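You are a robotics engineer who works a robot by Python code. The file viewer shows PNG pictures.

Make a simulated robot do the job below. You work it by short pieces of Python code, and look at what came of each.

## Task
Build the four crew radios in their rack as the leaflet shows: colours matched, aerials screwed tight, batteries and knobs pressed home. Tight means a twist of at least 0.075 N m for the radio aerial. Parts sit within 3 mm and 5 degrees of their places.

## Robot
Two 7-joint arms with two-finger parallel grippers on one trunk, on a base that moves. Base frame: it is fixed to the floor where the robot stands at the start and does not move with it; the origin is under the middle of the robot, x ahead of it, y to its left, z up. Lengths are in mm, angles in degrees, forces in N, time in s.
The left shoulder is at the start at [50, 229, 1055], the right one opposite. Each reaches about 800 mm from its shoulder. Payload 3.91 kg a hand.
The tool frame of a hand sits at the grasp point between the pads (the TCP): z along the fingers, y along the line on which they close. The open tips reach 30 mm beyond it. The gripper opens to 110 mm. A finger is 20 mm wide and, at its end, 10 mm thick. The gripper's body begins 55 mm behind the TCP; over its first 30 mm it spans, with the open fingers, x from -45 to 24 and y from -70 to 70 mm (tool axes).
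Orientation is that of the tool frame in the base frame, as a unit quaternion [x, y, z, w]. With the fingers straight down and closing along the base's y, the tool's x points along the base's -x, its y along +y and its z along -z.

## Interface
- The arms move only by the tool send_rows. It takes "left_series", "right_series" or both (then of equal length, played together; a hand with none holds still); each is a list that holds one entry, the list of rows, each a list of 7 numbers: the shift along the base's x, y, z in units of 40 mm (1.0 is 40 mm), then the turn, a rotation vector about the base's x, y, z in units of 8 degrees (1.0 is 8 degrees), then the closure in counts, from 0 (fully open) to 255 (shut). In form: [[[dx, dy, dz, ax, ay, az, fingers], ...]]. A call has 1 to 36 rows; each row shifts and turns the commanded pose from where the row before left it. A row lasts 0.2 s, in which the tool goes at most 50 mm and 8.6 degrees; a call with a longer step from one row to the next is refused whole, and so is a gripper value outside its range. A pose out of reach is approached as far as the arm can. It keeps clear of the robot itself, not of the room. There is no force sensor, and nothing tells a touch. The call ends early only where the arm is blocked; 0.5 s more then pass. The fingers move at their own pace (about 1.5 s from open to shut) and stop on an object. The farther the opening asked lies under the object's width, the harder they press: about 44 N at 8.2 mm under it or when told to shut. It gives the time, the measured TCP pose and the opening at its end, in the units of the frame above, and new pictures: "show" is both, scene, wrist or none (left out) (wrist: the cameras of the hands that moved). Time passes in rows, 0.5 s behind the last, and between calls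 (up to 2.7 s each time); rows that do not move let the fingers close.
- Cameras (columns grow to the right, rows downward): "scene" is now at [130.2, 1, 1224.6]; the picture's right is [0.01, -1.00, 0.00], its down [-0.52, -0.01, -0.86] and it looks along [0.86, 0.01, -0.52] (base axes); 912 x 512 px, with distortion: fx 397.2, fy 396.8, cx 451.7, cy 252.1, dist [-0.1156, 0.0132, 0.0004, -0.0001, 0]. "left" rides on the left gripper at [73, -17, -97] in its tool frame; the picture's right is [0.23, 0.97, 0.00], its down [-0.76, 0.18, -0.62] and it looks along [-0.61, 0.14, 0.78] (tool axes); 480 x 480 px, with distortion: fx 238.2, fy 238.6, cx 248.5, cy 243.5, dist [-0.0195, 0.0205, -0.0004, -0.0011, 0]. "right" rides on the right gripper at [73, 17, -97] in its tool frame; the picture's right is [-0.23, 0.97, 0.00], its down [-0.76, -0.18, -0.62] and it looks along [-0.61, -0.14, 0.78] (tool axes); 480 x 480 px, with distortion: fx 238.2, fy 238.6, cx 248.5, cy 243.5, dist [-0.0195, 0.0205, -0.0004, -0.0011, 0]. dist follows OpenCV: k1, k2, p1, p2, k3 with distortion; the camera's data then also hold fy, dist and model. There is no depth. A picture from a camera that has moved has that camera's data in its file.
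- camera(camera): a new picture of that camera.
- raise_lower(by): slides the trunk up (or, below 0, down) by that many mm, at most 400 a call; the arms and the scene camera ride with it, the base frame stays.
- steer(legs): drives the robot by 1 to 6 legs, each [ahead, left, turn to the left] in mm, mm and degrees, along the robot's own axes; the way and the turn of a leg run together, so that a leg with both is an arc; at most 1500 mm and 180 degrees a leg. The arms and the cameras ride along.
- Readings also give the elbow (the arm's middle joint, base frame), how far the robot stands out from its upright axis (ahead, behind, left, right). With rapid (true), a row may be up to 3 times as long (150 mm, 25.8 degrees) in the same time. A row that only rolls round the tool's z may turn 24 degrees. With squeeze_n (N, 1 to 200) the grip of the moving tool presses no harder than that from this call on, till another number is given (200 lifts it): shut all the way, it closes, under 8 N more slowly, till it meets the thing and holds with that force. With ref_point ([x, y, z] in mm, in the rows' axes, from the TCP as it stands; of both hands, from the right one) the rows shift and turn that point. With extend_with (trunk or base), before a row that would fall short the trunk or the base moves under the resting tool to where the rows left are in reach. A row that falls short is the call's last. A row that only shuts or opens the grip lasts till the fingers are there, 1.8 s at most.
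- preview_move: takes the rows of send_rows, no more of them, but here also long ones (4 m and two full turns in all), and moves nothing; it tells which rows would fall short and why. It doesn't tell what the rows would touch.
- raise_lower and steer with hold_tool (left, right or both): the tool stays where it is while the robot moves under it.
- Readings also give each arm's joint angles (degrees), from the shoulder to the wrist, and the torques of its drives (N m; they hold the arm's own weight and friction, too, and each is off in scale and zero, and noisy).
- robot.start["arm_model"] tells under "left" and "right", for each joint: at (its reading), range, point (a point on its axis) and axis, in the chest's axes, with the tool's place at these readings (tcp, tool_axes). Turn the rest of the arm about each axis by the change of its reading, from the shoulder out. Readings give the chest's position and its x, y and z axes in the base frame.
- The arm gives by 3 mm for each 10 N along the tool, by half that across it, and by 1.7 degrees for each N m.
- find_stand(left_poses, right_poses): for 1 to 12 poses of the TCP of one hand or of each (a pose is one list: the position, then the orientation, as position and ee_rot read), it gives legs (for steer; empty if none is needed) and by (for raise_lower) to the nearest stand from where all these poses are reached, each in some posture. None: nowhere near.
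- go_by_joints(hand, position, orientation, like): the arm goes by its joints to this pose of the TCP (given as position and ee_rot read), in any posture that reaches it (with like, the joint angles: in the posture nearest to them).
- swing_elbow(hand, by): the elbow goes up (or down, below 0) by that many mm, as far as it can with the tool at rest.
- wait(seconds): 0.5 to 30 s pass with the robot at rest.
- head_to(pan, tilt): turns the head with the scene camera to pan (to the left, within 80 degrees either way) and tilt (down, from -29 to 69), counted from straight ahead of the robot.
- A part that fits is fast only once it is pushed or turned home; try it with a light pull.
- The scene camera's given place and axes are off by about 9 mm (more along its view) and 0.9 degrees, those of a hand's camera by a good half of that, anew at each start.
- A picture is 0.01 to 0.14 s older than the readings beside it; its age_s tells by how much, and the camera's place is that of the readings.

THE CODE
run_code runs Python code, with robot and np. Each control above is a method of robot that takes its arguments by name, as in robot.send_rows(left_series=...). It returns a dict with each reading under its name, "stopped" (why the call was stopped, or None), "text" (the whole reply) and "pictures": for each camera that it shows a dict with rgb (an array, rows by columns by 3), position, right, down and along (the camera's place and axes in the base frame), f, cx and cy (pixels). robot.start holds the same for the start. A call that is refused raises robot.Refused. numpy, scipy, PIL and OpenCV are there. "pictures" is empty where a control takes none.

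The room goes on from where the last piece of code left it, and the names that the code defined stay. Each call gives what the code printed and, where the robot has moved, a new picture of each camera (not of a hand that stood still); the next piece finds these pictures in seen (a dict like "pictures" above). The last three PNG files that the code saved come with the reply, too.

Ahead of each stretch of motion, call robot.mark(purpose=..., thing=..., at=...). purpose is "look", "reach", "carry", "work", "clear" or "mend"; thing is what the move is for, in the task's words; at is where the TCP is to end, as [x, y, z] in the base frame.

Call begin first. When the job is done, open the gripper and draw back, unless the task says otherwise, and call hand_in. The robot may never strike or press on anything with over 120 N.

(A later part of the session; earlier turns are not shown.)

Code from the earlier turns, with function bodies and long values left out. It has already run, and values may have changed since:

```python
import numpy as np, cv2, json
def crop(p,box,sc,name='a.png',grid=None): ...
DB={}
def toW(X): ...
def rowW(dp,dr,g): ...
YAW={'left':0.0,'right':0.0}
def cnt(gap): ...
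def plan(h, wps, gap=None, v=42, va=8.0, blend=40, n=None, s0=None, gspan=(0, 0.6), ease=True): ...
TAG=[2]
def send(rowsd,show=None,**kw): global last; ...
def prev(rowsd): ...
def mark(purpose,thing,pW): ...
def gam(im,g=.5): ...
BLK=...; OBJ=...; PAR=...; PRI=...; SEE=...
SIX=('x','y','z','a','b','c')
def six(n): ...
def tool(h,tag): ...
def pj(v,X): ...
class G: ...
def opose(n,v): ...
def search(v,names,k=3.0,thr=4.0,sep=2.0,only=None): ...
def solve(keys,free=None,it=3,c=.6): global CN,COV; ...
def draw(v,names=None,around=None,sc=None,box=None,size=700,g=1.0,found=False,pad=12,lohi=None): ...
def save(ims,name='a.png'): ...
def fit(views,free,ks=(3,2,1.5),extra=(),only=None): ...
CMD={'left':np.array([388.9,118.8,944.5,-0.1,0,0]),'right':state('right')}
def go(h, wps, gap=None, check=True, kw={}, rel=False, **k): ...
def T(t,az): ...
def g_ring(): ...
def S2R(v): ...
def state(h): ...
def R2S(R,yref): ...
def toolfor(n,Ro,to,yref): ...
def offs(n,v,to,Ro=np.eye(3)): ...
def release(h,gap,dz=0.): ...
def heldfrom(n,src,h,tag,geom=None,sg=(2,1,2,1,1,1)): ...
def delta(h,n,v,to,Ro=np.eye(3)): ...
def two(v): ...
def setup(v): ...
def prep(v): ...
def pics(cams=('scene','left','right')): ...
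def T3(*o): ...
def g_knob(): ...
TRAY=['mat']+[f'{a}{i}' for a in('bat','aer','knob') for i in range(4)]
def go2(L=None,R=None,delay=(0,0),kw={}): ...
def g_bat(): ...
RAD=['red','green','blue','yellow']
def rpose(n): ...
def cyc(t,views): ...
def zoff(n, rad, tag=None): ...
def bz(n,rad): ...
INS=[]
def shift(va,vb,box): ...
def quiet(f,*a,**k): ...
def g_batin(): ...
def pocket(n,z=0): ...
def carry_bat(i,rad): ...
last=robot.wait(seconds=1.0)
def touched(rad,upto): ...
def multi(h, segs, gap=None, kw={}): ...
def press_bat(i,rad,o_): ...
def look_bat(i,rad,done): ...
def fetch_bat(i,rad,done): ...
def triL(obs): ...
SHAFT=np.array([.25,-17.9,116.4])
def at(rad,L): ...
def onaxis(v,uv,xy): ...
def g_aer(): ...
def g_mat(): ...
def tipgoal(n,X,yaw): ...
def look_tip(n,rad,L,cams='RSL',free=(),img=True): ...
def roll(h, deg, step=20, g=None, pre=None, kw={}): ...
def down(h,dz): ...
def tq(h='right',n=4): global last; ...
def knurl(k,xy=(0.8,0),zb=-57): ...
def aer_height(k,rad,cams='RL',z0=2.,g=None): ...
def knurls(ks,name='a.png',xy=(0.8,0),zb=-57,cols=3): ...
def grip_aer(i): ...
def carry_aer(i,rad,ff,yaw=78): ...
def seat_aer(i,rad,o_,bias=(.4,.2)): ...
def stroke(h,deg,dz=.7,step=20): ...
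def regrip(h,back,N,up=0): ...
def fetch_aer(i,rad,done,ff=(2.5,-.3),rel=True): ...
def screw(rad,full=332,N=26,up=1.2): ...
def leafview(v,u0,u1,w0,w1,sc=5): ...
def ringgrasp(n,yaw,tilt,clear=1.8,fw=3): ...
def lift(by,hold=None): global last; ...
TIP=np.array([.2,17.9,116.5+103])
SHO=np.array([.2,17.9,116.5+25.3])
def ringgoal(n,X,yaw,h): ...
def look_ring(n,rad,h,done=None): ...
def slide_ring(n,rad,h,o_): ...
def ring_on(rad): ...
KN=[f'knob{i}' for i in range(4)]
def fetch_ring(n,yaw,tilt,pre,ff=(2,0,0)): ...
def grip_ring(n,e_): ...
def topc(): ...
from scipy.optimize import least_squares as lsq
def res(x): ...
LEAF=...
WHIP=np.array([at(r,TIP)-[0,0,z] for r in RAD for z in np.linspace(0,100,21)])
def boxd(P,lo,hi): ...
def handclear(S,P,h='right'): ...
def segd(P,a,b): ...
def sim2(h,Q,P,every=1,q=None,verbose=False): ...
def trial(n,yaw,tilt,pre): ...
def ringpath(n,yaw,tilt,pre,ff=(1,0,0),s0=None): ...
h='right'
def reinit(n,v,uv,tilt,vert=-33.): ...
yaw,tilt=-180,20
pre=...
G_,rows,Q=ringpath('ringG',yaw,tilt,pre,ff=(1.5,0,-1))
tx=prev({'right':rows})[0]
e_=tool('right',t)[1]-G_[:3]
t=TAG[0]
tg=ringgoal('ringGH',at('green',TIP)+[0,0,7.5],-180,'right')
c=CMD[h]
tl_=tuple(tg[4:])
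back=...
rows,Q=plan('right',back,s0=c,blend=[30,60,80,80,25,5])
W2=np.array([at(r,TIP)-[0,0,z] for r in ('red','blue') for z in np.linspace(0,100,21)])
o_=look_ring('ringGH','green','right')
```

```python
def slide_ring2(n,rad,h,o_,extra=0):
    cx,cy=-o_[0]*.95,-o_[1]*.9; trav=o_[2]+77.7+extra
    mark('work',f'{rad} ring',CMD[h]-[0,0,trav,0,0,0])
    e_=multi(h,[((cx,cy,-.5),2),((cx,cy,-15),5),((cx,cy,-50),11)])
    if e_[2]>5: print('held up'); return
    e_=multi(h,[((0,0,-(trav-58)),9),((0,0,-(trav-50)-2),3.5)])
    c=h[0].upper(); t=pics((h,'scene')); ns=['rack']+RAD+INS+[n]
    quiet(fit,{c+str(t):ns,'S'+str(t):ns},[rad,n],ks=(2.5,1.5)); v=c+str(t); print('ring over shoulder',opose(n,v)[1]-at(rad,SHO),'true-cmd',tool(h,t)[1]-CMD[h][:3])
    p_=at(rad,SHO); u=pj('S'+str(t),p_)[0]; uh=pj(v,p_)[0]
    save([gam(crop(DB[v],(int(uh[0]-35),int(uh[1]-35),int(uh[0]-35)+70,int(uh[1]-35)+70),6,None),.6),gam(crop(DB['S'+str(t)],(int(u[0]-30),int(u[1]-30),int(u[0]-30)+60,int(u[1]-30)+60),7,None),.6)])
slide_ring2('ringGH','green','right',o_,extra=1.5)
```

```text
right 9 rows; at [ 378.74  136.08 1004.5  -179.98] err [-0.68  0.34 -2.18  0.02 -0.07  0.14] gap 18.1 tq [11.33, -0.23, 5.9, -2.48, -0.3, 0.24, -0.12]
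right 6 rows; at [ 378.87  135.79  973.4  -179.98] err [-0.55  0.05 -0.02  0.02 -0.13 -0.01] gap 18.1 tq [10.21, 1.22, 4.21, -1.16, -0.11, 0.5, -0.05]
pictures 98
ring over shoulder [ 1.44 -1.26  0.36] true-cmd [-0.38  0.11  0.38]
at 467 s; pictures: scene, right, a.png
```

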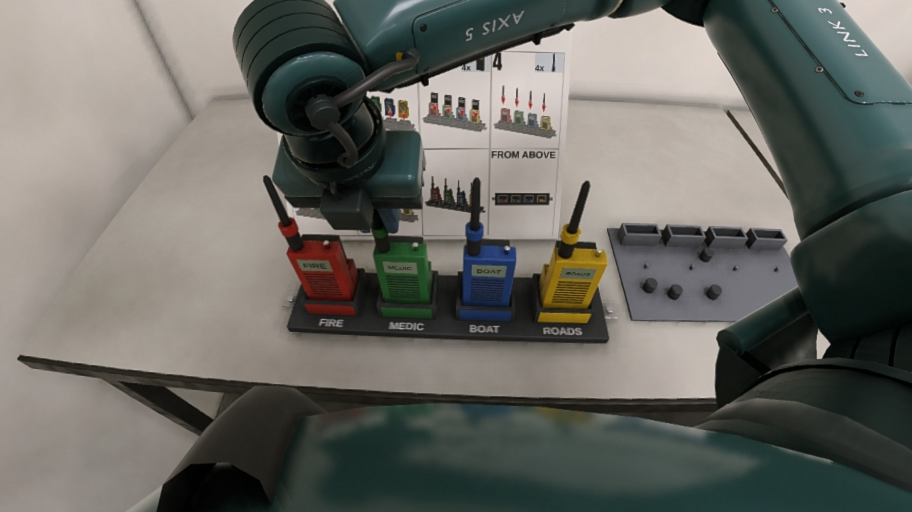

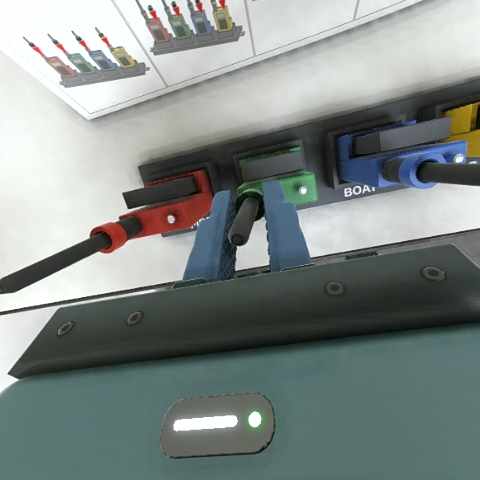

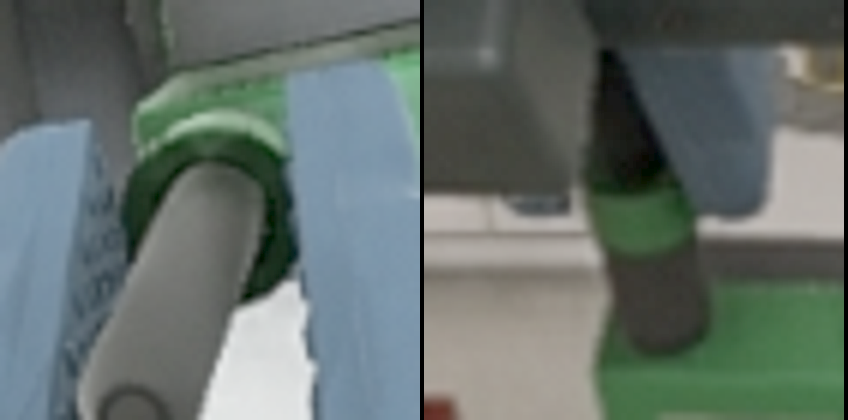

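```python
print({k:round(PAR[k],2) for k in PAR if k.startswith('kn.') or k.startswith('mat')})
for n in KN: print(n,six(n),[k[0] for k in BLK if k[1]==n])
save([draw('S98',names=TRAY,box=(600,210,830,330),size=1150,g=.8)],'a.png')
save([draw('R90',names=TRAY,box=(350,0,480,130),size=520,g=.8),draw('R89',names=TRAY,box=(330,0,480,150),size=520,g=.8)],'b.png')
```

```text
{'kn.r': np.float64(8.32), 'kn.h': np.float64(15.23), 'mat.x': 0.0, 'mat.y': 0.0, 'mat.z': 0.0, 'mat.a': 0.0, 'mat.b': 0.0, 'mat.c': 0.0}
knob0 [ 430.23 -217.63    2.      0.      0.      0.  ] ['S8', 'R8', 'S1', 'S2', 'L2', 'R1', 'R2', 'S9', 'R9', 'R22', 'S22', 'R23', 'R25', 'R37', 'R41', 'R45', 'R46', 'R61', 'R62', 'S84', 'S85']
knob1 [ 420.06 -251.8     2.      0.      0.      0.  ] ['S8', 'R8', 'S1', 'S2', 'L2', 'R1', 'R2', 'S9', 'R9', 'R22', 'S22', 'R23', 'R25', 'R33', 'R41', 'R45', 'R46', 'R61', 'R62', 'S84', 'S85']
knob2 [ 421.14 -311.64    2.      0.      0.      0.  ] ['S8', 'R8', 'S1', 'S2', 'L2', 'R1', 'R2', 'S9', 'R9', 'R22', 'S22', 'R33', 'R37', 'R45', 'R61', 'R62', 'R67', 'S84', 'S85', 'R85']
knob3 [ 490.61 -325.73    2.      0.      0.      0.  ] ['S8', 'R8', 'S1', 'S2', 'L2', 'R2', 'S9', 'R9', 'R22', 'S22', 'R41', 'R67', 'S84', 'S85', 'R85']
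at 467 s; pictures: a.png, b.png
```

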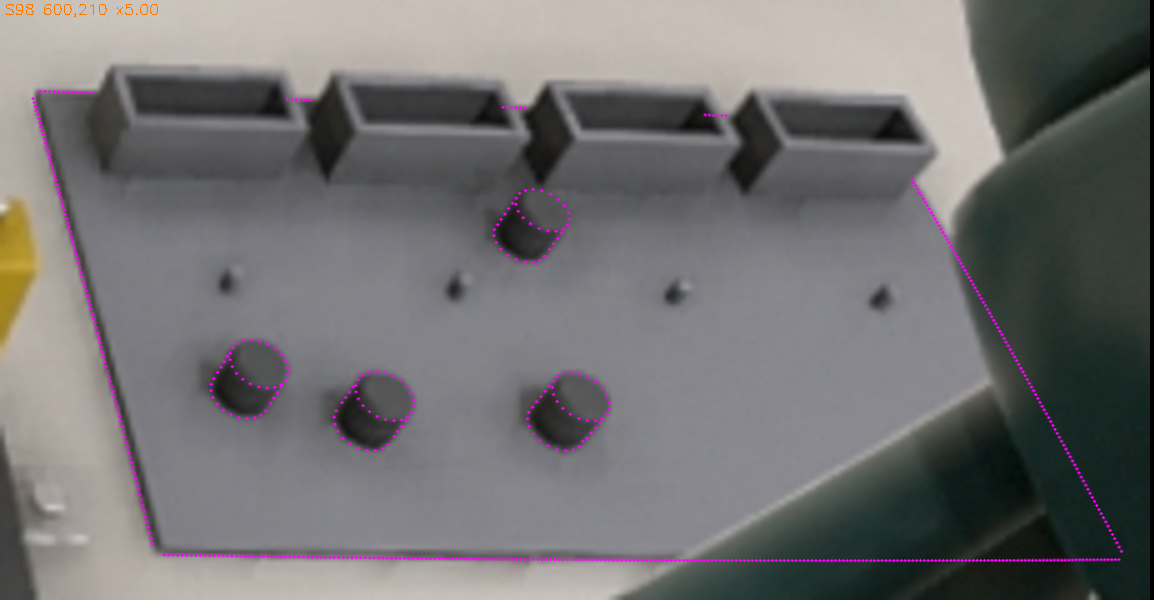

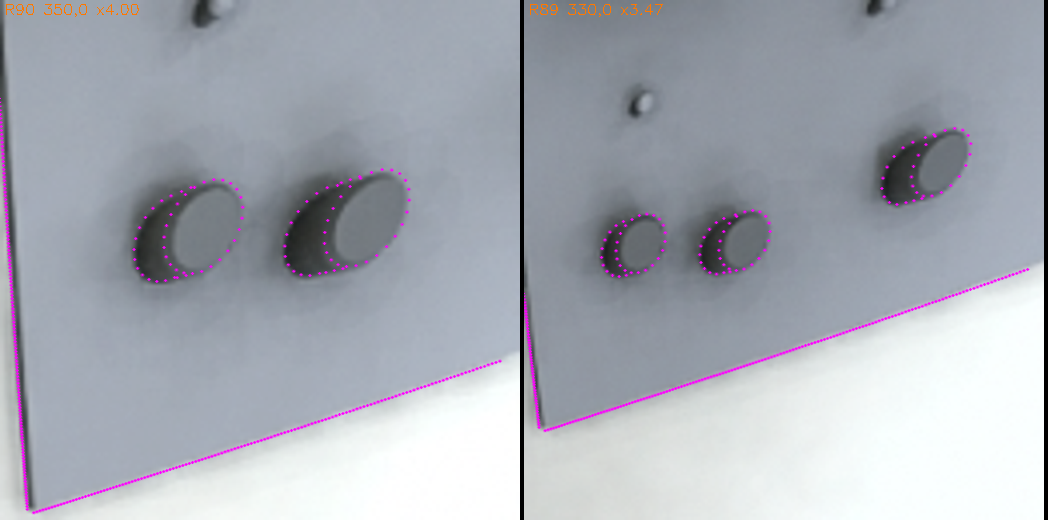

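```python
def onplane(v,uv,z,x0=(450,-250)):
    return lsq(lambda x:pj(v,np.r_[x,z])[0]-np.array(uv),x0).x
PEG=[onplane('S98',(600+u/5-.5,210+w/5-.5),785.5) for u,w in ((226,284),(455,290),(675,295),(880,302))]; print(PEG)
print({k:round(PAR[k],1) for k in PAR if k.startswith('mt.')})
def xt(yaw): return S2R(np.r_[0,0,0,yaw,0,0]).apply([1,0,0])
print(xt(-100),xt(-180))
def knobgrasp(n,yaw,off=2.): return np.r_[(np.r_[six(n)[:2],PAR['ZT']+2+3.8+30]-off*xt(yaw)),yaw,0,0]
def knobpath(n,yaw,pre,ff=(1,0,0),s0=None,blend=None,gspan=(.2,.5)):
    G_=knobgrasp(n,yaw); T_=G_+np.r_[ff,0,0,0]
    rows1,Q1=plan('right',pre+[tuple(T_+[0,0,70,0,0,0]),tuple(T_+[0,0,22,0,0,0])],s0=CMD['right'] if s0 is None else s0,blend=blend or [30]+[60]*(len(pre)-1)+[35],v=38,gap=32,gspan=gspan)
    rows2,Q2=plan('right',[T_+[0,0,1,0,0,0]],s0=Q1[-1],v=7,ease=False)
    for j,r_ in enumerate(rows2): r_[6]=cnt(32)
    return G_,rows1+rows2,np.r_[Q1,Q2[1:]]
c=CMD[h].copy(); c[2]+=3
pre=[(c[0],c[1],1087,c[3],c[4],c[5]),(440,-70,1070,-145,-10,0),(440,-190,985,-112,-2,0)]
G_,rows,Q=knobpath('knob0',-100,pre,s0=c)
print(G_,len(rows),prev({'right':rows})[0][:300]); r_,qg=sim2('right',Q,WHIP,verbose=True,every=2); print(r_,sim2('right',Q,LEAF)[0])
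for rad in ('yellow','red'):
    tg=np.r_[at(rad,SHAFT)+[0,0,34+8+6]-2*xt(-100),-100,0,0]
    wps=[(G_[0],G_[1],G_[2]+80),(440,min(tg[1],-190),990),(440,tg[1],990),(tg[0],tg[1],988),tuple(tg),tuple(tg-[0,0,15,0,0,0])]
    rows,Q2=plan(h,wps,s0=G_,blend=[30,50,25,12,2]); print(rad); print(sim2(h,Q2,WHIP,q=qg,verbose=True,every=2)[0])
```

```text
[array([ 469.71, -223.73]), array([ 469.7 , -296.44]), array([ 469.93, -369.66]), array([ 469.18, -441.33])]
{'mt.x0': np.float64(378.0), 'mt.x1': np.float64(550.2), 'mt.y0': np.float64(-483.3), 'mt.y1': np.float64(-181.0), 'mt.z': np.float64(-0.0), 'mt.hx': np.float64(12.0), 'mt.hy': np.float64(29.0), 'mt.hz': np.float64(22.0), 'mt.bx': np.float64(524.5), 'mt.by': np.float64(-223.0), 'mt.bp': np.float64(72.0)}
[0.17 0.98 0.  ] [1. 0. 0.]
[ 429.88 -219.6   818.3  -100.      0.      0.  ] 23 every row is in reach
[ 379.  136. 1014. -180.  -20.    1.] [110.  24. -94. 117. -89.  95. 117.] elb [ 434. -138. 1210.] [ 55. 114. 185. 187.   0.]
[ 383.  125. 1081. -178.  -19.    1.] [116.  26. -88. 113. -81. 100. 110.] elb [ 424. -156. 1237.] [118. 178. 228. 208.   0.]
[ 402.   58. 1081. -167.  -16.    0.] [114.  43. -85. 122. -79.  99.  92.] elb [ 423. -241. 1211.] [112. 176. 224. 224.   0.]
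[ 423.  -11. 1075. -155.  -13.    0.] [112.  58. -83. 126. -77. 100.  69.] elb [ 399. -318. 1180.] [103. 176. 226. 245.   0.]
[ 437.  -78. 1058. -142.   -9.    0.] [110.  73. -82. 126. -76. 101.  43.] elb [ 360. -377. 1150.] [ 92. 162. 230. 263.   0.]
[ 440. -135. 1024. -127.   -6.    0.] [106.  84. -85. 128. -77. 101.  18.] elb [ 317. -415. 1126.] [ 68. 154. 220. 273.   0.]
[ 439. -184.  978. -113.   -2.    0.] [102.  94. -89. 128. -82.  98.  -6.] elb [ 276. -440. 1110.] [ 76. 155. 205. 278.   0.]
[ 433. -212.  913. -103.   -1.    0.] [ 96.  99. -97. 129. -91.  89. -21.] elb [ 249. -451. 1104.] [ 83. 157. 180. 279.   0.]
[ 431. -220.  852. -100.    0.    0.] [  90.   99. -105.  128.  -99.   79.  -24.] elb [ 249. -451. 1105.] [ 82. 163. 165. 279.   0.]
[ 431. -220.  835. -100.    0.    0.] [  88.   98. -107.  127. -101.   75.  -24.] elb [ 254. -449. 1105.] [ 82. 163. 163. 279.   0.]
[ 431. -220.  825. -100.    0.    0.] [  87.   97. -108.  126. -102.   73.  -23.] elb [ 257. -448. 1104.] [ 82. 163. 163. 279.   0.]
[ 431. -220.  819. -100.    0.    0.] [  87.   97. -109.  126. -103.   72.  -23.] elb [ 259. -447. 1104.] [ 82. 163. 163. 279.   0.]
[ 31.  91. 163. 178.   0.] [ 95. 196. 227. 279.   0.]
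yellow
[ 430. -220.  857. -100.    0.    0.] [  90.   99. -104.  128.  -99.   80.  -24.] elb [ 247. -452. 1105.] [ 81. 162. 166. 279.   0.]
[ 433. -209.  931. -100.    0.    0.] [ 97.  98. -94. 129. -89.  93. -23.] elb [ 253. -450. 1105.] [ 76. 156. 186. 279.   0.]
[ 440. -166.  987. -100.    0.    0.] [103.  88. -89. 127. -81. 101. -14.] elb [ 301. -426. 1117.] [ 73. 144. 199. 276.   0.]
[ 421. -102.  989. -100.    0.    0.] [103.  77. -89. 130. -79.  99.  -0.] elb [ 349. -390. 1130.] [ 30. 103. 172. 265.   0.]
[ 383. -101.  958. -100.    0.    0.] [100.  79. -91. 139. -82.  94.   6.] elb [ 340. -398. 1123.] [ 14.  68. 138. 268.   0.]
[ 383. -101.  945. -100.    0.    0.] [ 98.  79. -92. 139. -85.  93.   5.] elb [ 340. -399. 1120.] [ 14.  58. 126. 267.   0.]
[ 14.  58. 126. 265.   0.]
red
[ 430. -220.  860. -100.    0.    0.] [  91.   99. -104.  129.  -98.   80.  -24.] elb [ 247. -452. 1105.] [ 81. 162. 166. 279.   0.]
[ 434. -207.  937. -100.    0.    0.] [ 98.  98. -94. 129. -88.  94. -23.] elb [ 256. -448. 1106.] [ 76. 156. 189. 279.   0.]
[ 440. -154.  989. -100.    0.    0.] [103.  86. -89. 127. -80. 101. -12.] elb [ 311. -420. 1120.] [ 63. 137. 195. 274.   0.]
[ 440.  -75.  990. -100.    0.    0.] [102.  70. -89. 125. -80.  98.   1.] elb [ 373. -365. 1136.] [ 29. 105. 172. 256.   0.]
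[ 440.    4.  990. -100.    0.    0.] [101.  55. -90. 118. -80.  95.  10.] elb [ 418. -294. 1148.] [ 30. 110. 164. 225.   0.]
[ 440.   83.  990. -100.    0.    0.] [101.  39. -90. 108. -80.  94.  14.] elb [ 443. -217. 1156.] [ 31. 114. 162. 189.   0.]
[ 440.  162.  990. -100.    0.    0.] [100.  25. -90.  94. -81.  93.  15.] elb [ 447. -138. 1160.] [ 30. 108. 161. 155.   0.]
[ 388.  198.  986. -100.    0.    0.] [100.  17. -90.  95. -80.  92.  24.] elb [ 441.  -98. 1162.] [ 28.  93. 156. 144.   0.]
[ 384.  198.  945. -100.    0.    0.] [ 96.  17. -93.  97. -84.  88.  25.] elb [ 443.  -97. 1143.] [ 13.  58. 122. 129.   0.]
[ 13.  58. 122. 129.   0.]
at 467 s; pictures: scene
```

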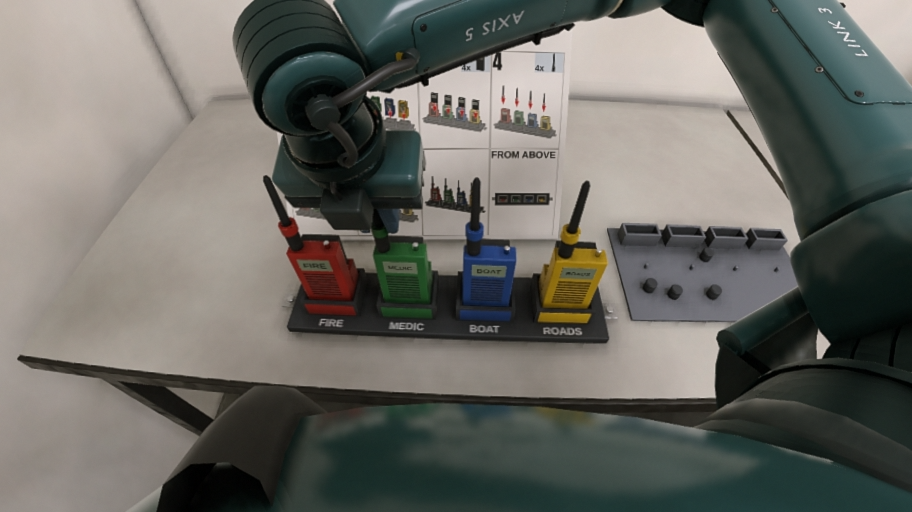

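```python
mark('clear','green ring',np.r_[CMD[h][:2],1087])
send({h:[rowW([0,0,2],[0,0,0],cnt(32)),[0,0,0,0,0,0,cnt(32)]]}); CMD[h][2]+=2; ring_on('green')
c=CMD[h].copy()
pre=[(c[0],c[1],1090,c[3],c[4],c[5]),(445,-70,1075,-145,-10,0),(442,-195,985,-112,-2,0)]
G_,rows,Q=knobpath('knob0',-100,pre,ff=(1.5,0,0))
tx=prev({'right':rows})[0]; assert 'every row' in tx,tx
mark('reach','knob',G_)
send({h:rows}); CMD[h]=Q[-1].copy(); YAW[h]=-100
t=pics(('right','scene')); print(state(h)-G_,last['right_finger_gap'],toW(last['right_elbow']))
ns=TRAY+['rack']+RAD+INS
quiet(fit,{f'R{t}':TRAY,f'S{t}':ns},[],ks=(3,2,1.2)); e_=tool('right',t)[1]-G_[:3]; print('off grasp by',e_)
save([draw(f'R{t}',box=(205,160,295,250),size=540,g=.6),gam(crop(DB[f'R{t}'],(205,160,295,250),6,None),.5)])
```

```text
pictures 99
[ 1.66  1.66 -1.9   0.01 -0.07  0.15] 32.0 [ 261.05 -446.07 1106.9 ]
off grasp by [ 1.36  1.37 -1.57]
at 473 s; pictures: scene, right, a.png
```

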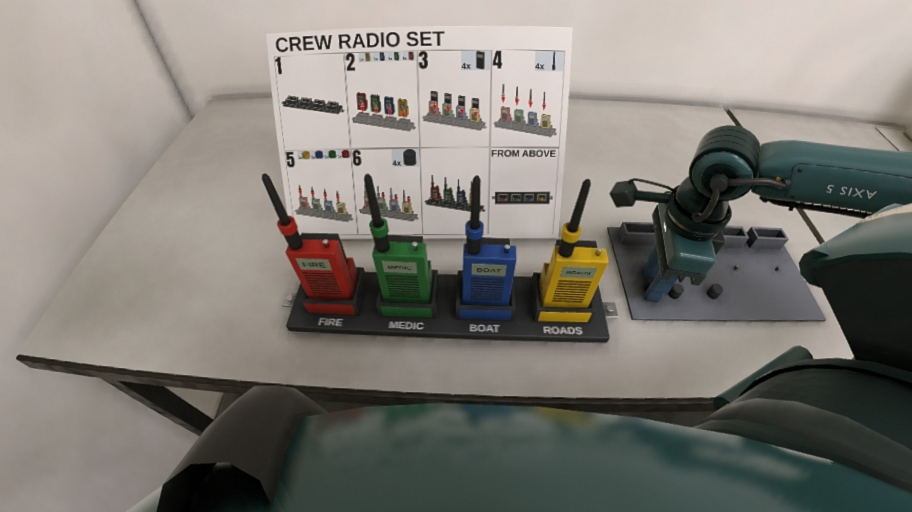

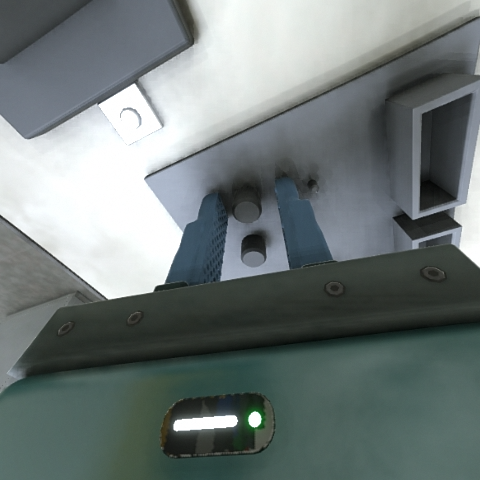

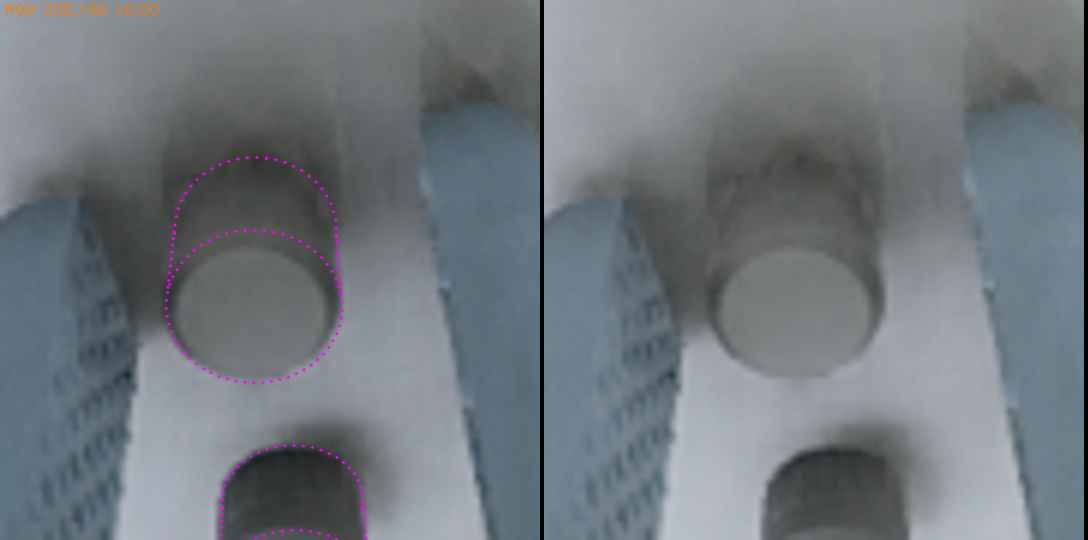

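```python
for k,v_,s_ in (('kn.h1',14.5,1.),('kn.rt',7.2,.6)): PAR[k]=v_; PRI[k]=(v_,s_)
PAR['kn.h']=16.; PRI['kn.h']=(16.,1.)
def g_knob():
    g=G(); g.cyl(0,0,0,PAR['kn.h1'],PAR['kn.r'],top=False); g.cyl(0,0,PAR['kn.h1'],PAR['kn.h'],PAR['kn.r'],PAR['kn.rt'],bot=False); return g
kv=sorted({k[0] for k in BLK if k[1] in KN})
for k in list(BLK):
    if k[1] in KN: BLK.pop(k)
for n in KN: OBJ[n]['geom']=g_knob
vs_=[v for v in kv if v in('R99','R61','R62','R45','R46','R41','R37','R33','R22','R23','R25','S84','S85','R85','R67','S99')]
try:
    for k_ in (1.5,1.2):
        for v in vs_: search(v,SEE[v],k_,only=KN)
        keys=[k for k in BLK if k[0] in vs_]
        solve(keys,lambda x:x.startswith('kn') or x.startswith('R99'),it=2,c=k_/3)
except Exception as e:
    import traceback; traceback.print_exc()
print({k:round(PAR[k],2) for k in PAR if k.startswith('kn.')},[six(n)[:2] for n in KN],tool('right',99)[1]-knobgrasp('knob0',-100)[:3])
save([draw('R99',box=(215,175,285,275),size=540,g=.5),draw('R61',names=KN,around='knob1',size=400,g=.6),draw('R45',names=KN,around='knob1',size=400,g=.6)])
```

```text
{'kn.r': np.float64(8.4), 'kn.h': np.float64(16.8), 'kn.h1': np.float64(14.5), 'kn.rt': np.float64(7.07)} [array([ 430.12, -217.62]), array([ 419.96, -251.84]), array([ 421.05, -311.71]), array([ 490.62, -325.77])] [ 1.49  1.39 -1.6 ]
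Traceback (most recent call last):
  File "code147", line 18, in <module>
    save([draw('R99',box=(215,175,285,275),size=540,g=.5),draw('R61',names=KN,around='knob1',size=400,g=.6),draw('R45',names=KN,around='knob1',size=400,g=.6)])
                                                          ~~~~^^^^^^^^^^^^^^^^^^^^^^^^^^^^^^^^^^^^^^^^^^^^^
ValueError: need at least one array to concatenate
at 473 s; pictures: none, as the robot has not moved
```

```python
def grip_knob(n,e_,N=44):
    d=-np.array(e_)*np.array([.9,.9,1]); d[np.abs(e_)<.8]=0
    send({'right':[rowW(d,[0,0,0],cnt(26)),[0,0,0,0,0,0,cnt(26)],[0,0,0,0,0,0,255]]},squeeze_n=N); CMD['right'][:3]+=d
    t=pics(('right',)); v=f'R{t}'
    for k in list(BLK):
        if k[1]==n: BLK.pop(k)
    for u in SEE: SEE[u]=[x for x in SEE[u] if x!=n]
    TRAY.remove(n)
    p=six(n); PRI[n+'.x']=(p[0],1.5); PRI[n+'.y']=(p[1],1.)
    quiet(fit,{v:TRAY+[n,'rack']},[n],ks=(2.5,1.5,1.2)); heldfrom(n+'H',n,'right',t,sg=(.8,.5,.8,.6,1.,1e-3)); print('gap',last['right_finger_gap'],'held',six(n+'H'),'moved',six(n)[:2]-p[:2],'true-cmd',tool('right',t)[1]-CMD['right'][:3])
    save([draw(v,box=(215,170,285,240),size=490,g=.5),gam(crop(DB[v],(215,170,285,240),7,None),.5)])
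grip_knob('knob0',np.array([1.5,1.4,-1.6]))
```

```text
pictures 100
gap 15.6 held [ -2.86   0.17 -33.72  -0.15  -0.09 100.05] moved [ 0.96 -0.58] true-cmd [ 0.29 -0.16 -2.68]
at 474 s; pictures: scene, right, a.png
```

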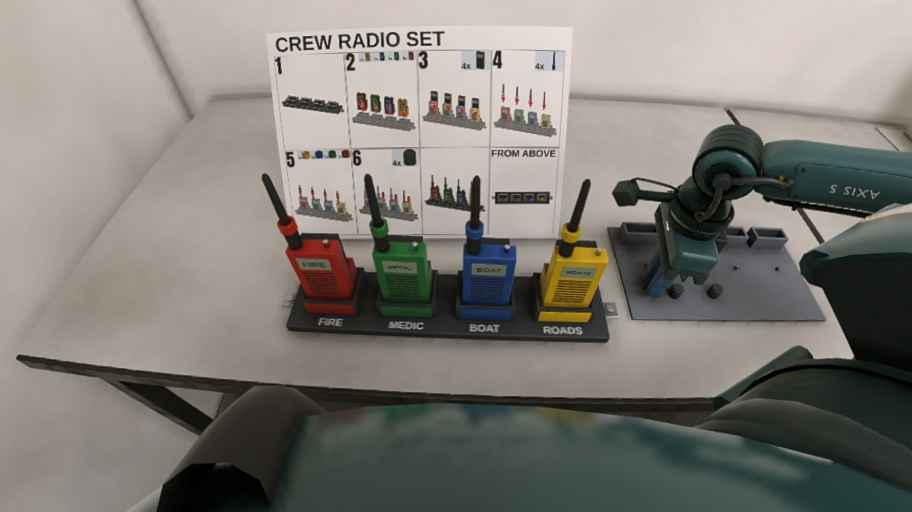

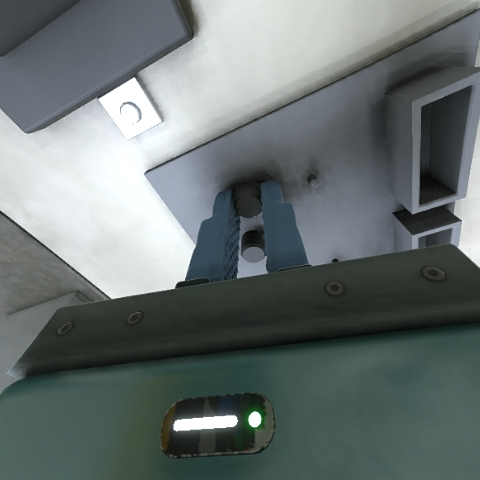

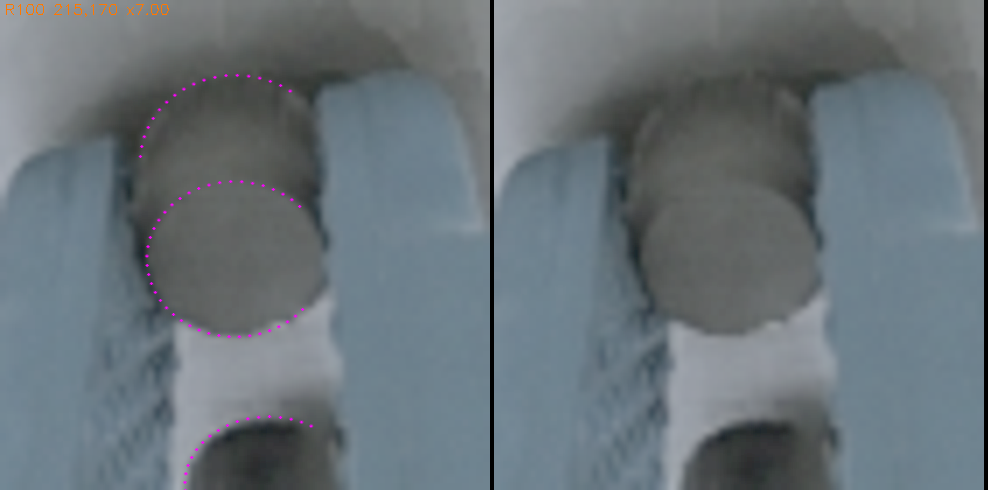

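```python
def carry_knob(n,rad,yaw=-100,hov=17,send_=True):
    c=CMD['right']; tg=tipgoal(n,at(rad,SHAFT)+[0,0,hov],yaw)
    if rad=='yellow': wps=[(c[0],c[1],c[2]+75,c[3],0,0),(tg[0]+22,tg[1]-45,992,yaw,0,0),(tg[0],tg[1],tg[2]+22,yaw,0,0),tuple(tg)]; bl=[35,40,12]
    else: wps=[(c[0],c[1],c[2]+75,c[3],0,0),(452,-170,995,yaw,0,0),(452,tg[1]+2,995,yaw,0,0),(tg[0],tg[1],tg[2]+24,yaw,0,0),tuple(tg)]; bl=[35,60,28,12]
    rows,Q=plan('right',wps,s0=c,blend=bl,v=38)
    if not send_: return Q
    mark('carry','knob',tg); go('right',wps,blend=bl,v=38)
Q=carry_knob('knob0H','yellow',send_=False); print(Q.round(1)); print(sim2(h,Q,WHIP)[0])
carry_knob('knob0H','yellow')
o_=look_tip('knob0H','yellow',SHAFT,cams='RS',free=['knob0H'])
```

```text
[[ 430.  -220.9  820.9 -100.     0.     0. ]
 [ 430.  -220.9  833.  -100.     0.     0. ]
 [ 430.  -220.9  859.3 -100.     0.     0. ]
 [ 428.1 -215.2  895.1 -100.     0.     0. ]
 [ 422.1 -197.5  926.3 -100.     0.     0. ]
 [ 414.7 -175.7  954.7 -100.     0.     0. ]
 [ 405.9 -151.7  980.6 -100.     0.     0. ]
 [ 391.7 -120.   987.9 -100.     0.     0. ]
 [ 383.  -102.2  975.3 -100.     0.     0. ]
 [ 383.  -102.1  963.2 -100.     0.     0. ]]
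[ 15.  73. 143. 265.   0.]
right 9 rows; at [ 382.3  -100.43  961.2  -100.13   -0.07    0.14] err [-0.67  1.71 -2.   -0.13 -0.07  0.14] gap 15.6 q [90.5, 78.5, -79.7, 138.8, -81.9, 96.9, 6.4] tq [6.13, -0.47, 4.73, -1.11, -0.09, -0.03, -0.02]
pictures 101
offset [-0.96  1.19 16.68] true-cmd [-1.45  1.17 -0.46] held [ -2.94   0.32 -33.31  -0.23  -0.33] [('R', 49), ('S', 8)]
at 476 s; pictures: scene, right, a.png
```

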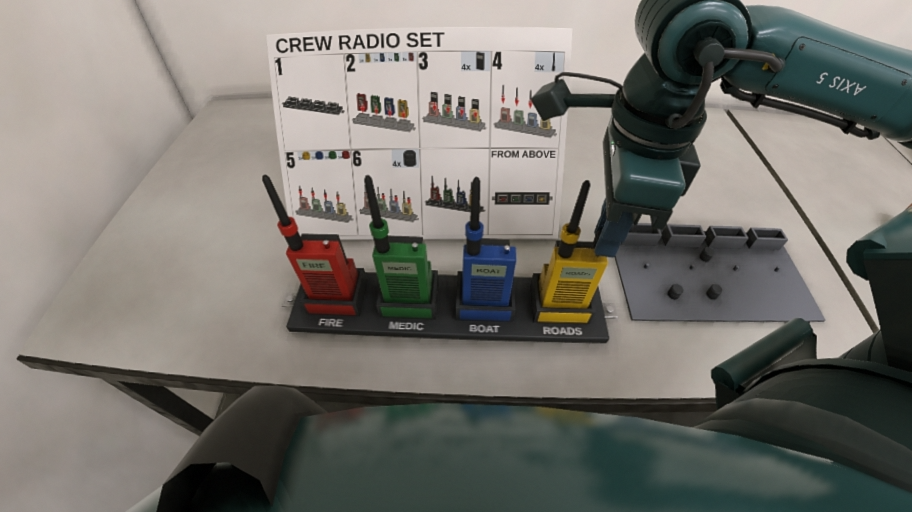

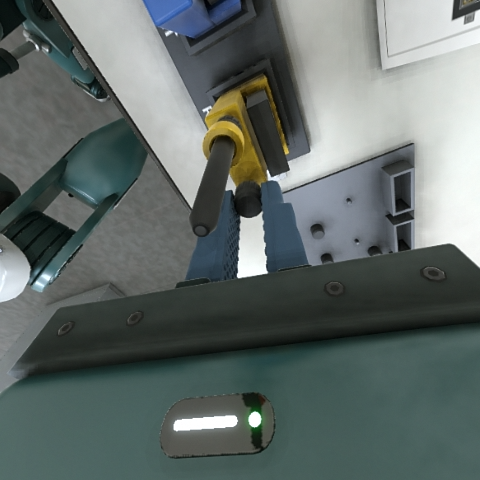

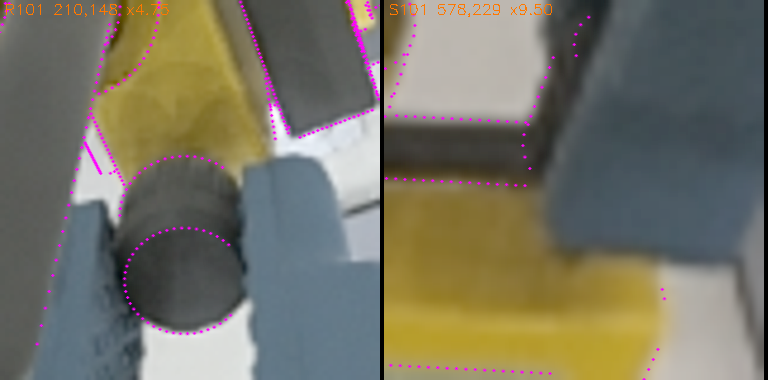

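```python
BLK.pop(('S101','knob0H'),None); quiet(fit,{'R101':['rack']+RAD+INS+['knob0H'],'S101':['rack']+RAD+INS},['yellow','knob0H'],ks=(1.5,1.2))
o_=opose('knob0H','R101')[1]-at('yellow',SHAFT); print(o_,six('knob0H'),six('yellow'))
im0=draw('R101',box=(180,50,320,240),size=600,g=.6)
print('before',state(h)-CMD[h],last['right_joint torques'])
mark('work','knob',CMD[h]-[0,0,o_[2],0,0,0])
cx,cy=-o_[0]*.9,-o_[1]*.9
e_=multi(h,[((cx,cy,-(o_[2]-11)),3),((cx,cy,-(o_[2]-3)),2.5)])
t=pics(('right','scene')); quiet(fit,{f'R{t}':['rack']+RAD+INS+['knob0H'],f'S{t}':['rack']+RAD+INS},['yellow'],ks=(2.5,1.5))
print('offset',opose('knob0H',f'R{t}')[1]-at('yellow',SHAFT),'true-cmd',tool(h,t)[1]-CMD[h][:3],six('yellow'))
save([im0,draw(f'R{t}',box=(180,50,320,240),size=600,g=.6)])
```

```text
[-1.06  1.06 16.34] [ -2.72   0.25 -33.79  -0.23  -0.23 100.05] [383.38 -81.44 796.27  -0.04   0.17  -1.76]
before [-0.67  1.71 -2.   -0.13 -0.07  0.14] [6.13, -0.47, 4.73, -1.11, -0.09, -0.03, -0.02]
right 6 rows; at [ 383.71 -102.53  948.4   -99.99] err [-0.21  0.57 -1.47  0.01 -0.07  0.15] gap 15.6 tq [6.32, 0.38, 4.92, -1.31, -0.09, -0.12, -0.1]
pictures 102
offset [ 0.28 -0.54  2.17] true-cmd [-0.32  0.32 -1.25] [383.63 -81.65 796.26  -0.02   0.28  -1.07]
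at 478 s; pictures: scene, right, a.png
```

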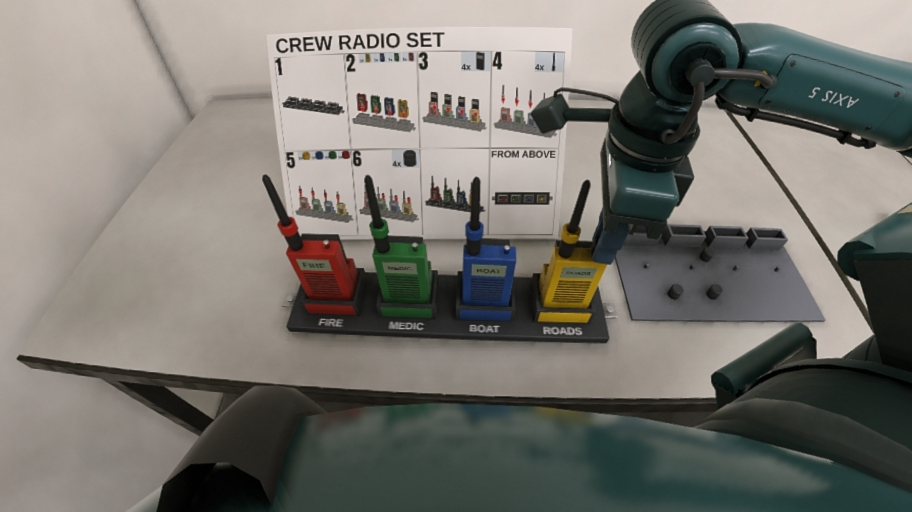

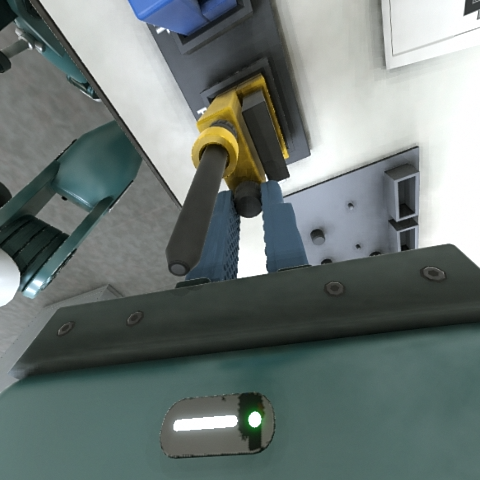

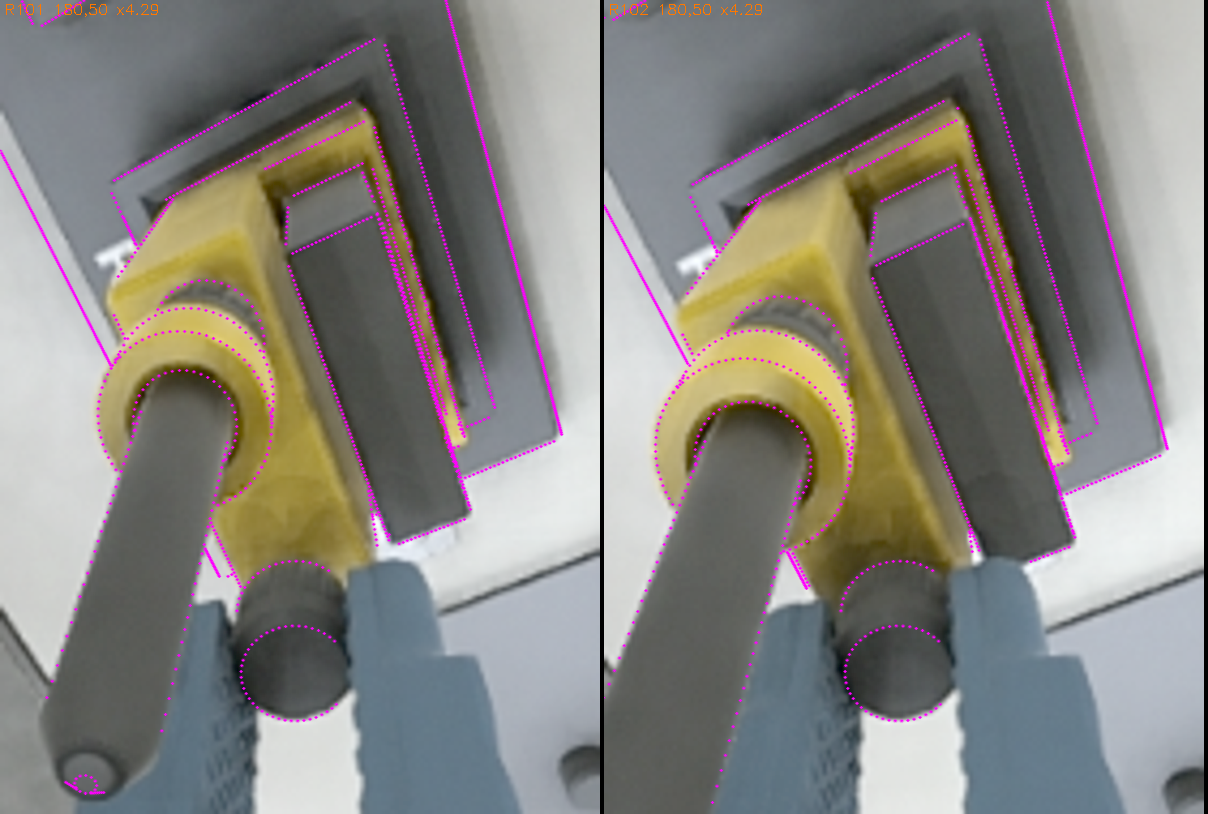

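```python
def lookk(n,rad,free=True,scene=True):
    t=pics(('right','scene') if scene else ('right',)); vs={f'R{t}':['rack']+RAD+INS+[n]}
    if scene: vs[f'S{t}']=['rack']+RAD+INS
    for k,v_,s_ in zip(SIX,six(rad),[1.2,1.2,2.5,.6,.6,1.]): PRI[f'{rad}.{k}']=(v_,s_)
    quiet(fit,vs,[rad]+([n] if free else []),ks=(2.5,1.5,1.2))
    o=opose(n,f'R{t}')[1]-at(rad,SHAFT); print('knob over top',o,'true-cmd',tool('right',t)[1]-CMD['right'][:3],'radio',six(rad),'held',six(n)[:5]); return o
z0=CMD[h][2]
multi(h,[((0,0,-5),2.5)]); lookk('knob0H','yellow')
multi(h,[((0,0,-7),2.5)]); lookk('knob0H','yellow')
t=TAG[0]
save([draw(f'R{t-1}',box=(200,120,300,230),size=550,g=.6),draw(f'R{t}',box=(200,120,300,230),size=550,g=.6)])
```

```text
right 3 rows; at [ 383.34 -102.87  945.2   -99.99] err [-0.58  0.22  0.33  0.01 -0.14  0.29] gap 15.6 tq [3.94, 0.52, 2.93, -0.77, -0.14, 0.2, -0.06]
pictures 103
knob over top [-0.02 -0.59 -0.38] true-cmd [-0.73 -0.18  1.  ] radio [383.65 -81.72 796.26   0.     0.25  -1.13] held [ -2.97   0.18 -33.6   -0.27   0.12]
right 3 rows; at [ 383.42 -102.8   945.1  -100.02] err [-0.5   0.29  7.23 -0.02 -0.18  0.18] gap 15.6 tq [0.36, -0.52, -0.45, -1.1, -0.46, -0.46, -0.1]
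pictures 104
knob over top [-0.04 -0.51 -0.29] true-cmd [-0.65 -0.11  8.09] radio [383.59 -81.75 796.25  -0.01   0.32  -0.97] held [ -2.97   0.18 -33.61  -0.3    0.19]
at 479 s; pictures: scene, a.png
```

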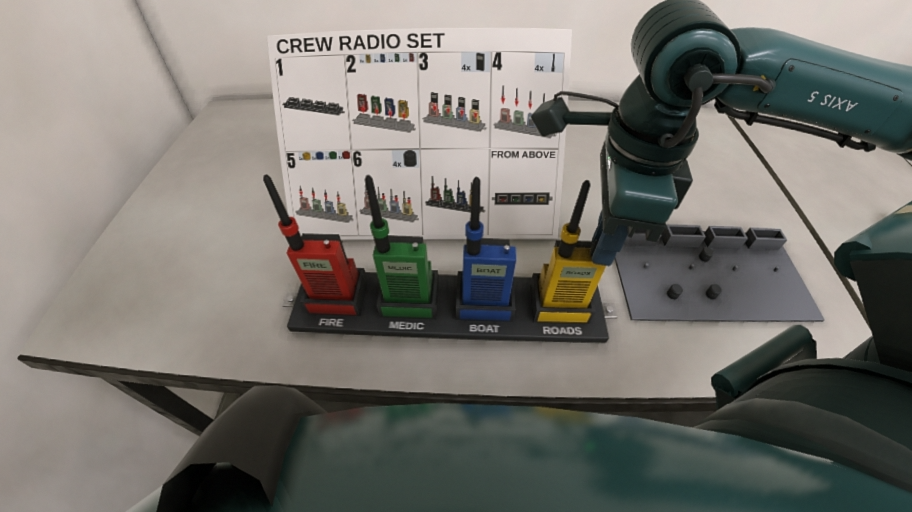

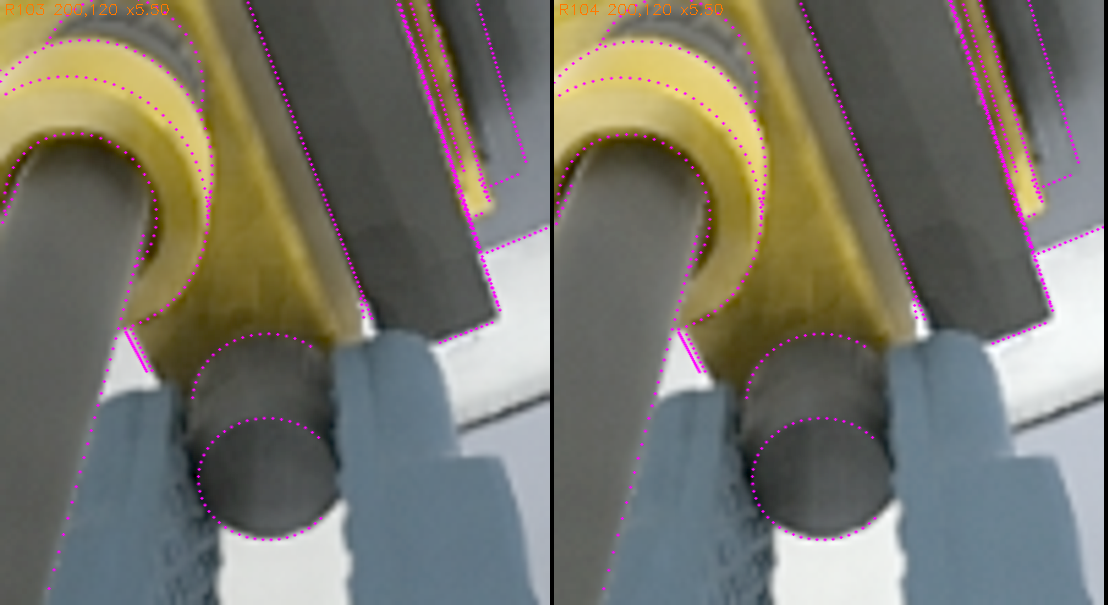

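```python
va=f'R{TAG[0]}'; zp=CMD[h][2]
multi(h,[((0,0,9.3+4.0),6)]); o=lookk('knob0H','yellow'); vb=f'R{TAG[0]}'
for nm,b in dict(ring=(200,125,240,150),battery=(262,125,292,182),bayrim=(212,50,285,75),rack=(280,130,312,165)).items(): print(nm,shift(va,vb,b))
save([draw(va,box=(180,40,320,230),size=600,g=.6),draw(vb,box=(180,40,320,230),size=600,g=.6)])
```

```text
right 3 rows; at [ 384.65 -103.97  948.1   -99.99] err [ 0.73 -0.88 -3.07  0.01 -0.15 -0.07] gap 15.6 tq [7.16, 0.49, 5.55, -1.25, -0.09, 0.13, -0.06]
pictures 105
knob over top [ 0.12 -0.53  1.64] true-cmd [-0.05 -0.86 -1.82] radio [383.47 -82.73 797.64  -0.14   0.38  -0.45] held [ -2.97   0.17 -33.64  -0.28   0.23]
ring (array([-0.5 ,  0.38]), 0.996)
battery (array([-0.14, -0.4 ]), 0.989)
bayrim (array([ 0.39, -1.08]), 0.988)
rack (array([-0.09, -1.26]), 0.987)
at 480 s; pictures: scene, a.png
```

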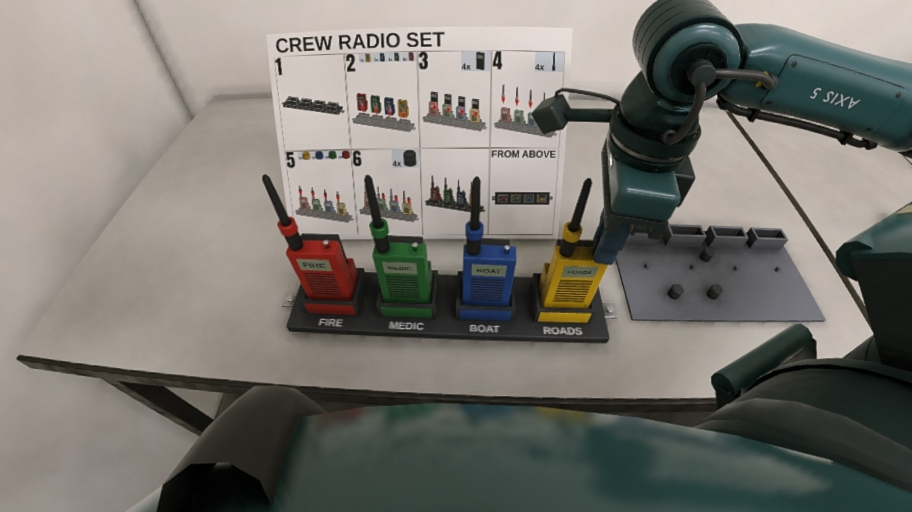

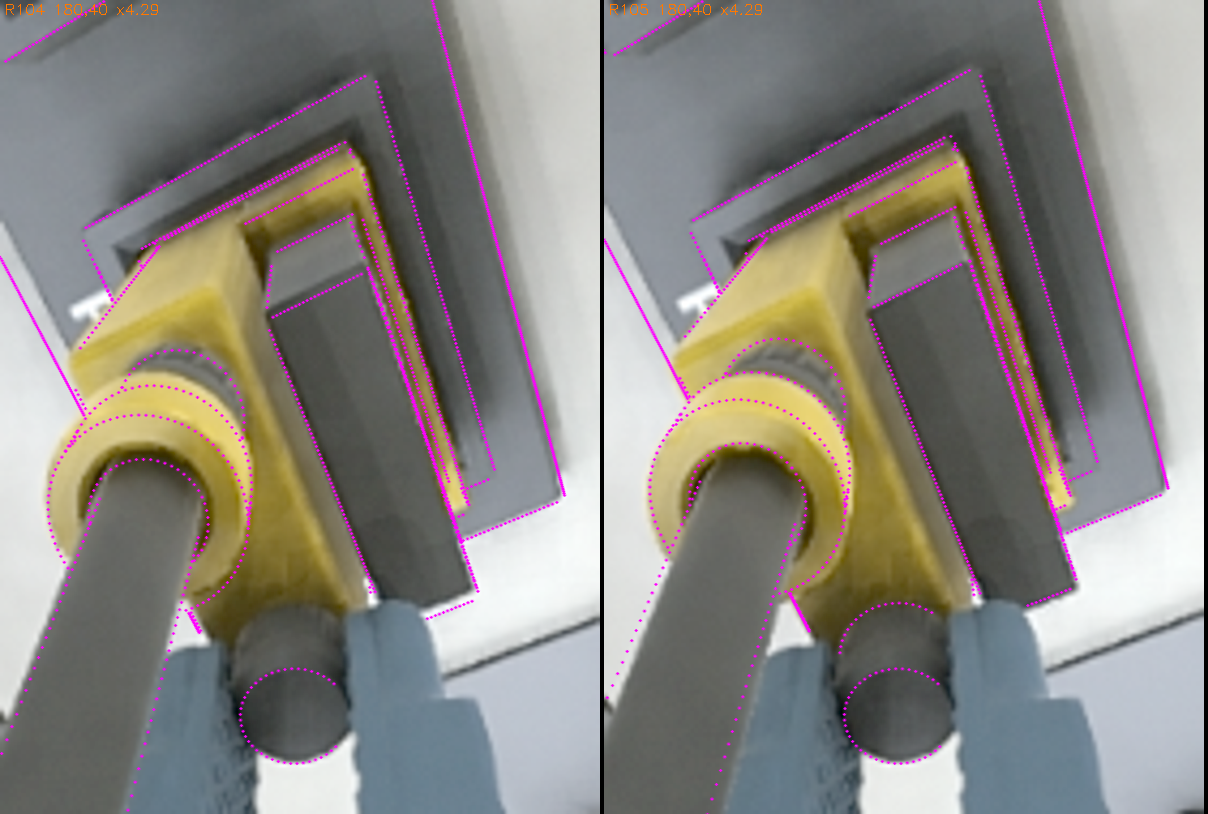

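```python
def rose(rad,ta,tb):
    out={}
    for nm,L,hw in (('tip',TIP,9),('face',[-10,3,70],14)):
        u=pj(f'S{ta}',at(rad,L))[0]; b=tuple(int(x) for x in (u[0]-hw,u[1]-hw,u[0]+hw,u[1]+hw))
        du=pj(f'S{ta}',at(rad,L)+[0,0,1])[0]-u; s,q=shift(f'S{ta}',f'S{tb}',b); out[nm]=(s,round(float(s@du/(du@du)),2),q)
    u=pj(f'S{ta}',np.r_[345,six(rad)[1],795])[0]; b=tuple(int(x) for x in (u[0]-22,u[1]-9,u[0]+22,u[1]+9)); out['rack']=shift(f'S{ta}',f'S{tb}',b)
    print(out)
rose('yellow',104,105)
print('whip tip in hand picture',shift('R104','R105',(150,255,200,305)))
save([gam(crop(DB[v],(525,170,635,345),3.5,None),.8) for v in ('S104','S105')]+[gam(crop(DB[v],(140,200,250,375),3.5,None),.7) for v in ('R104','R105')])
```

```text
{'tip': (array([ 1.65, -1.99]), 2.65, 0.999), 'face': (array([ 1.42, -0.66]), 2.12, 0.938), 'rack': (array([0.34, 0.36]), 0.984)}
whip tip in hand picture (array([-1.32,  0.57]), 0.991)
at 480 s; pictures: a.png
```

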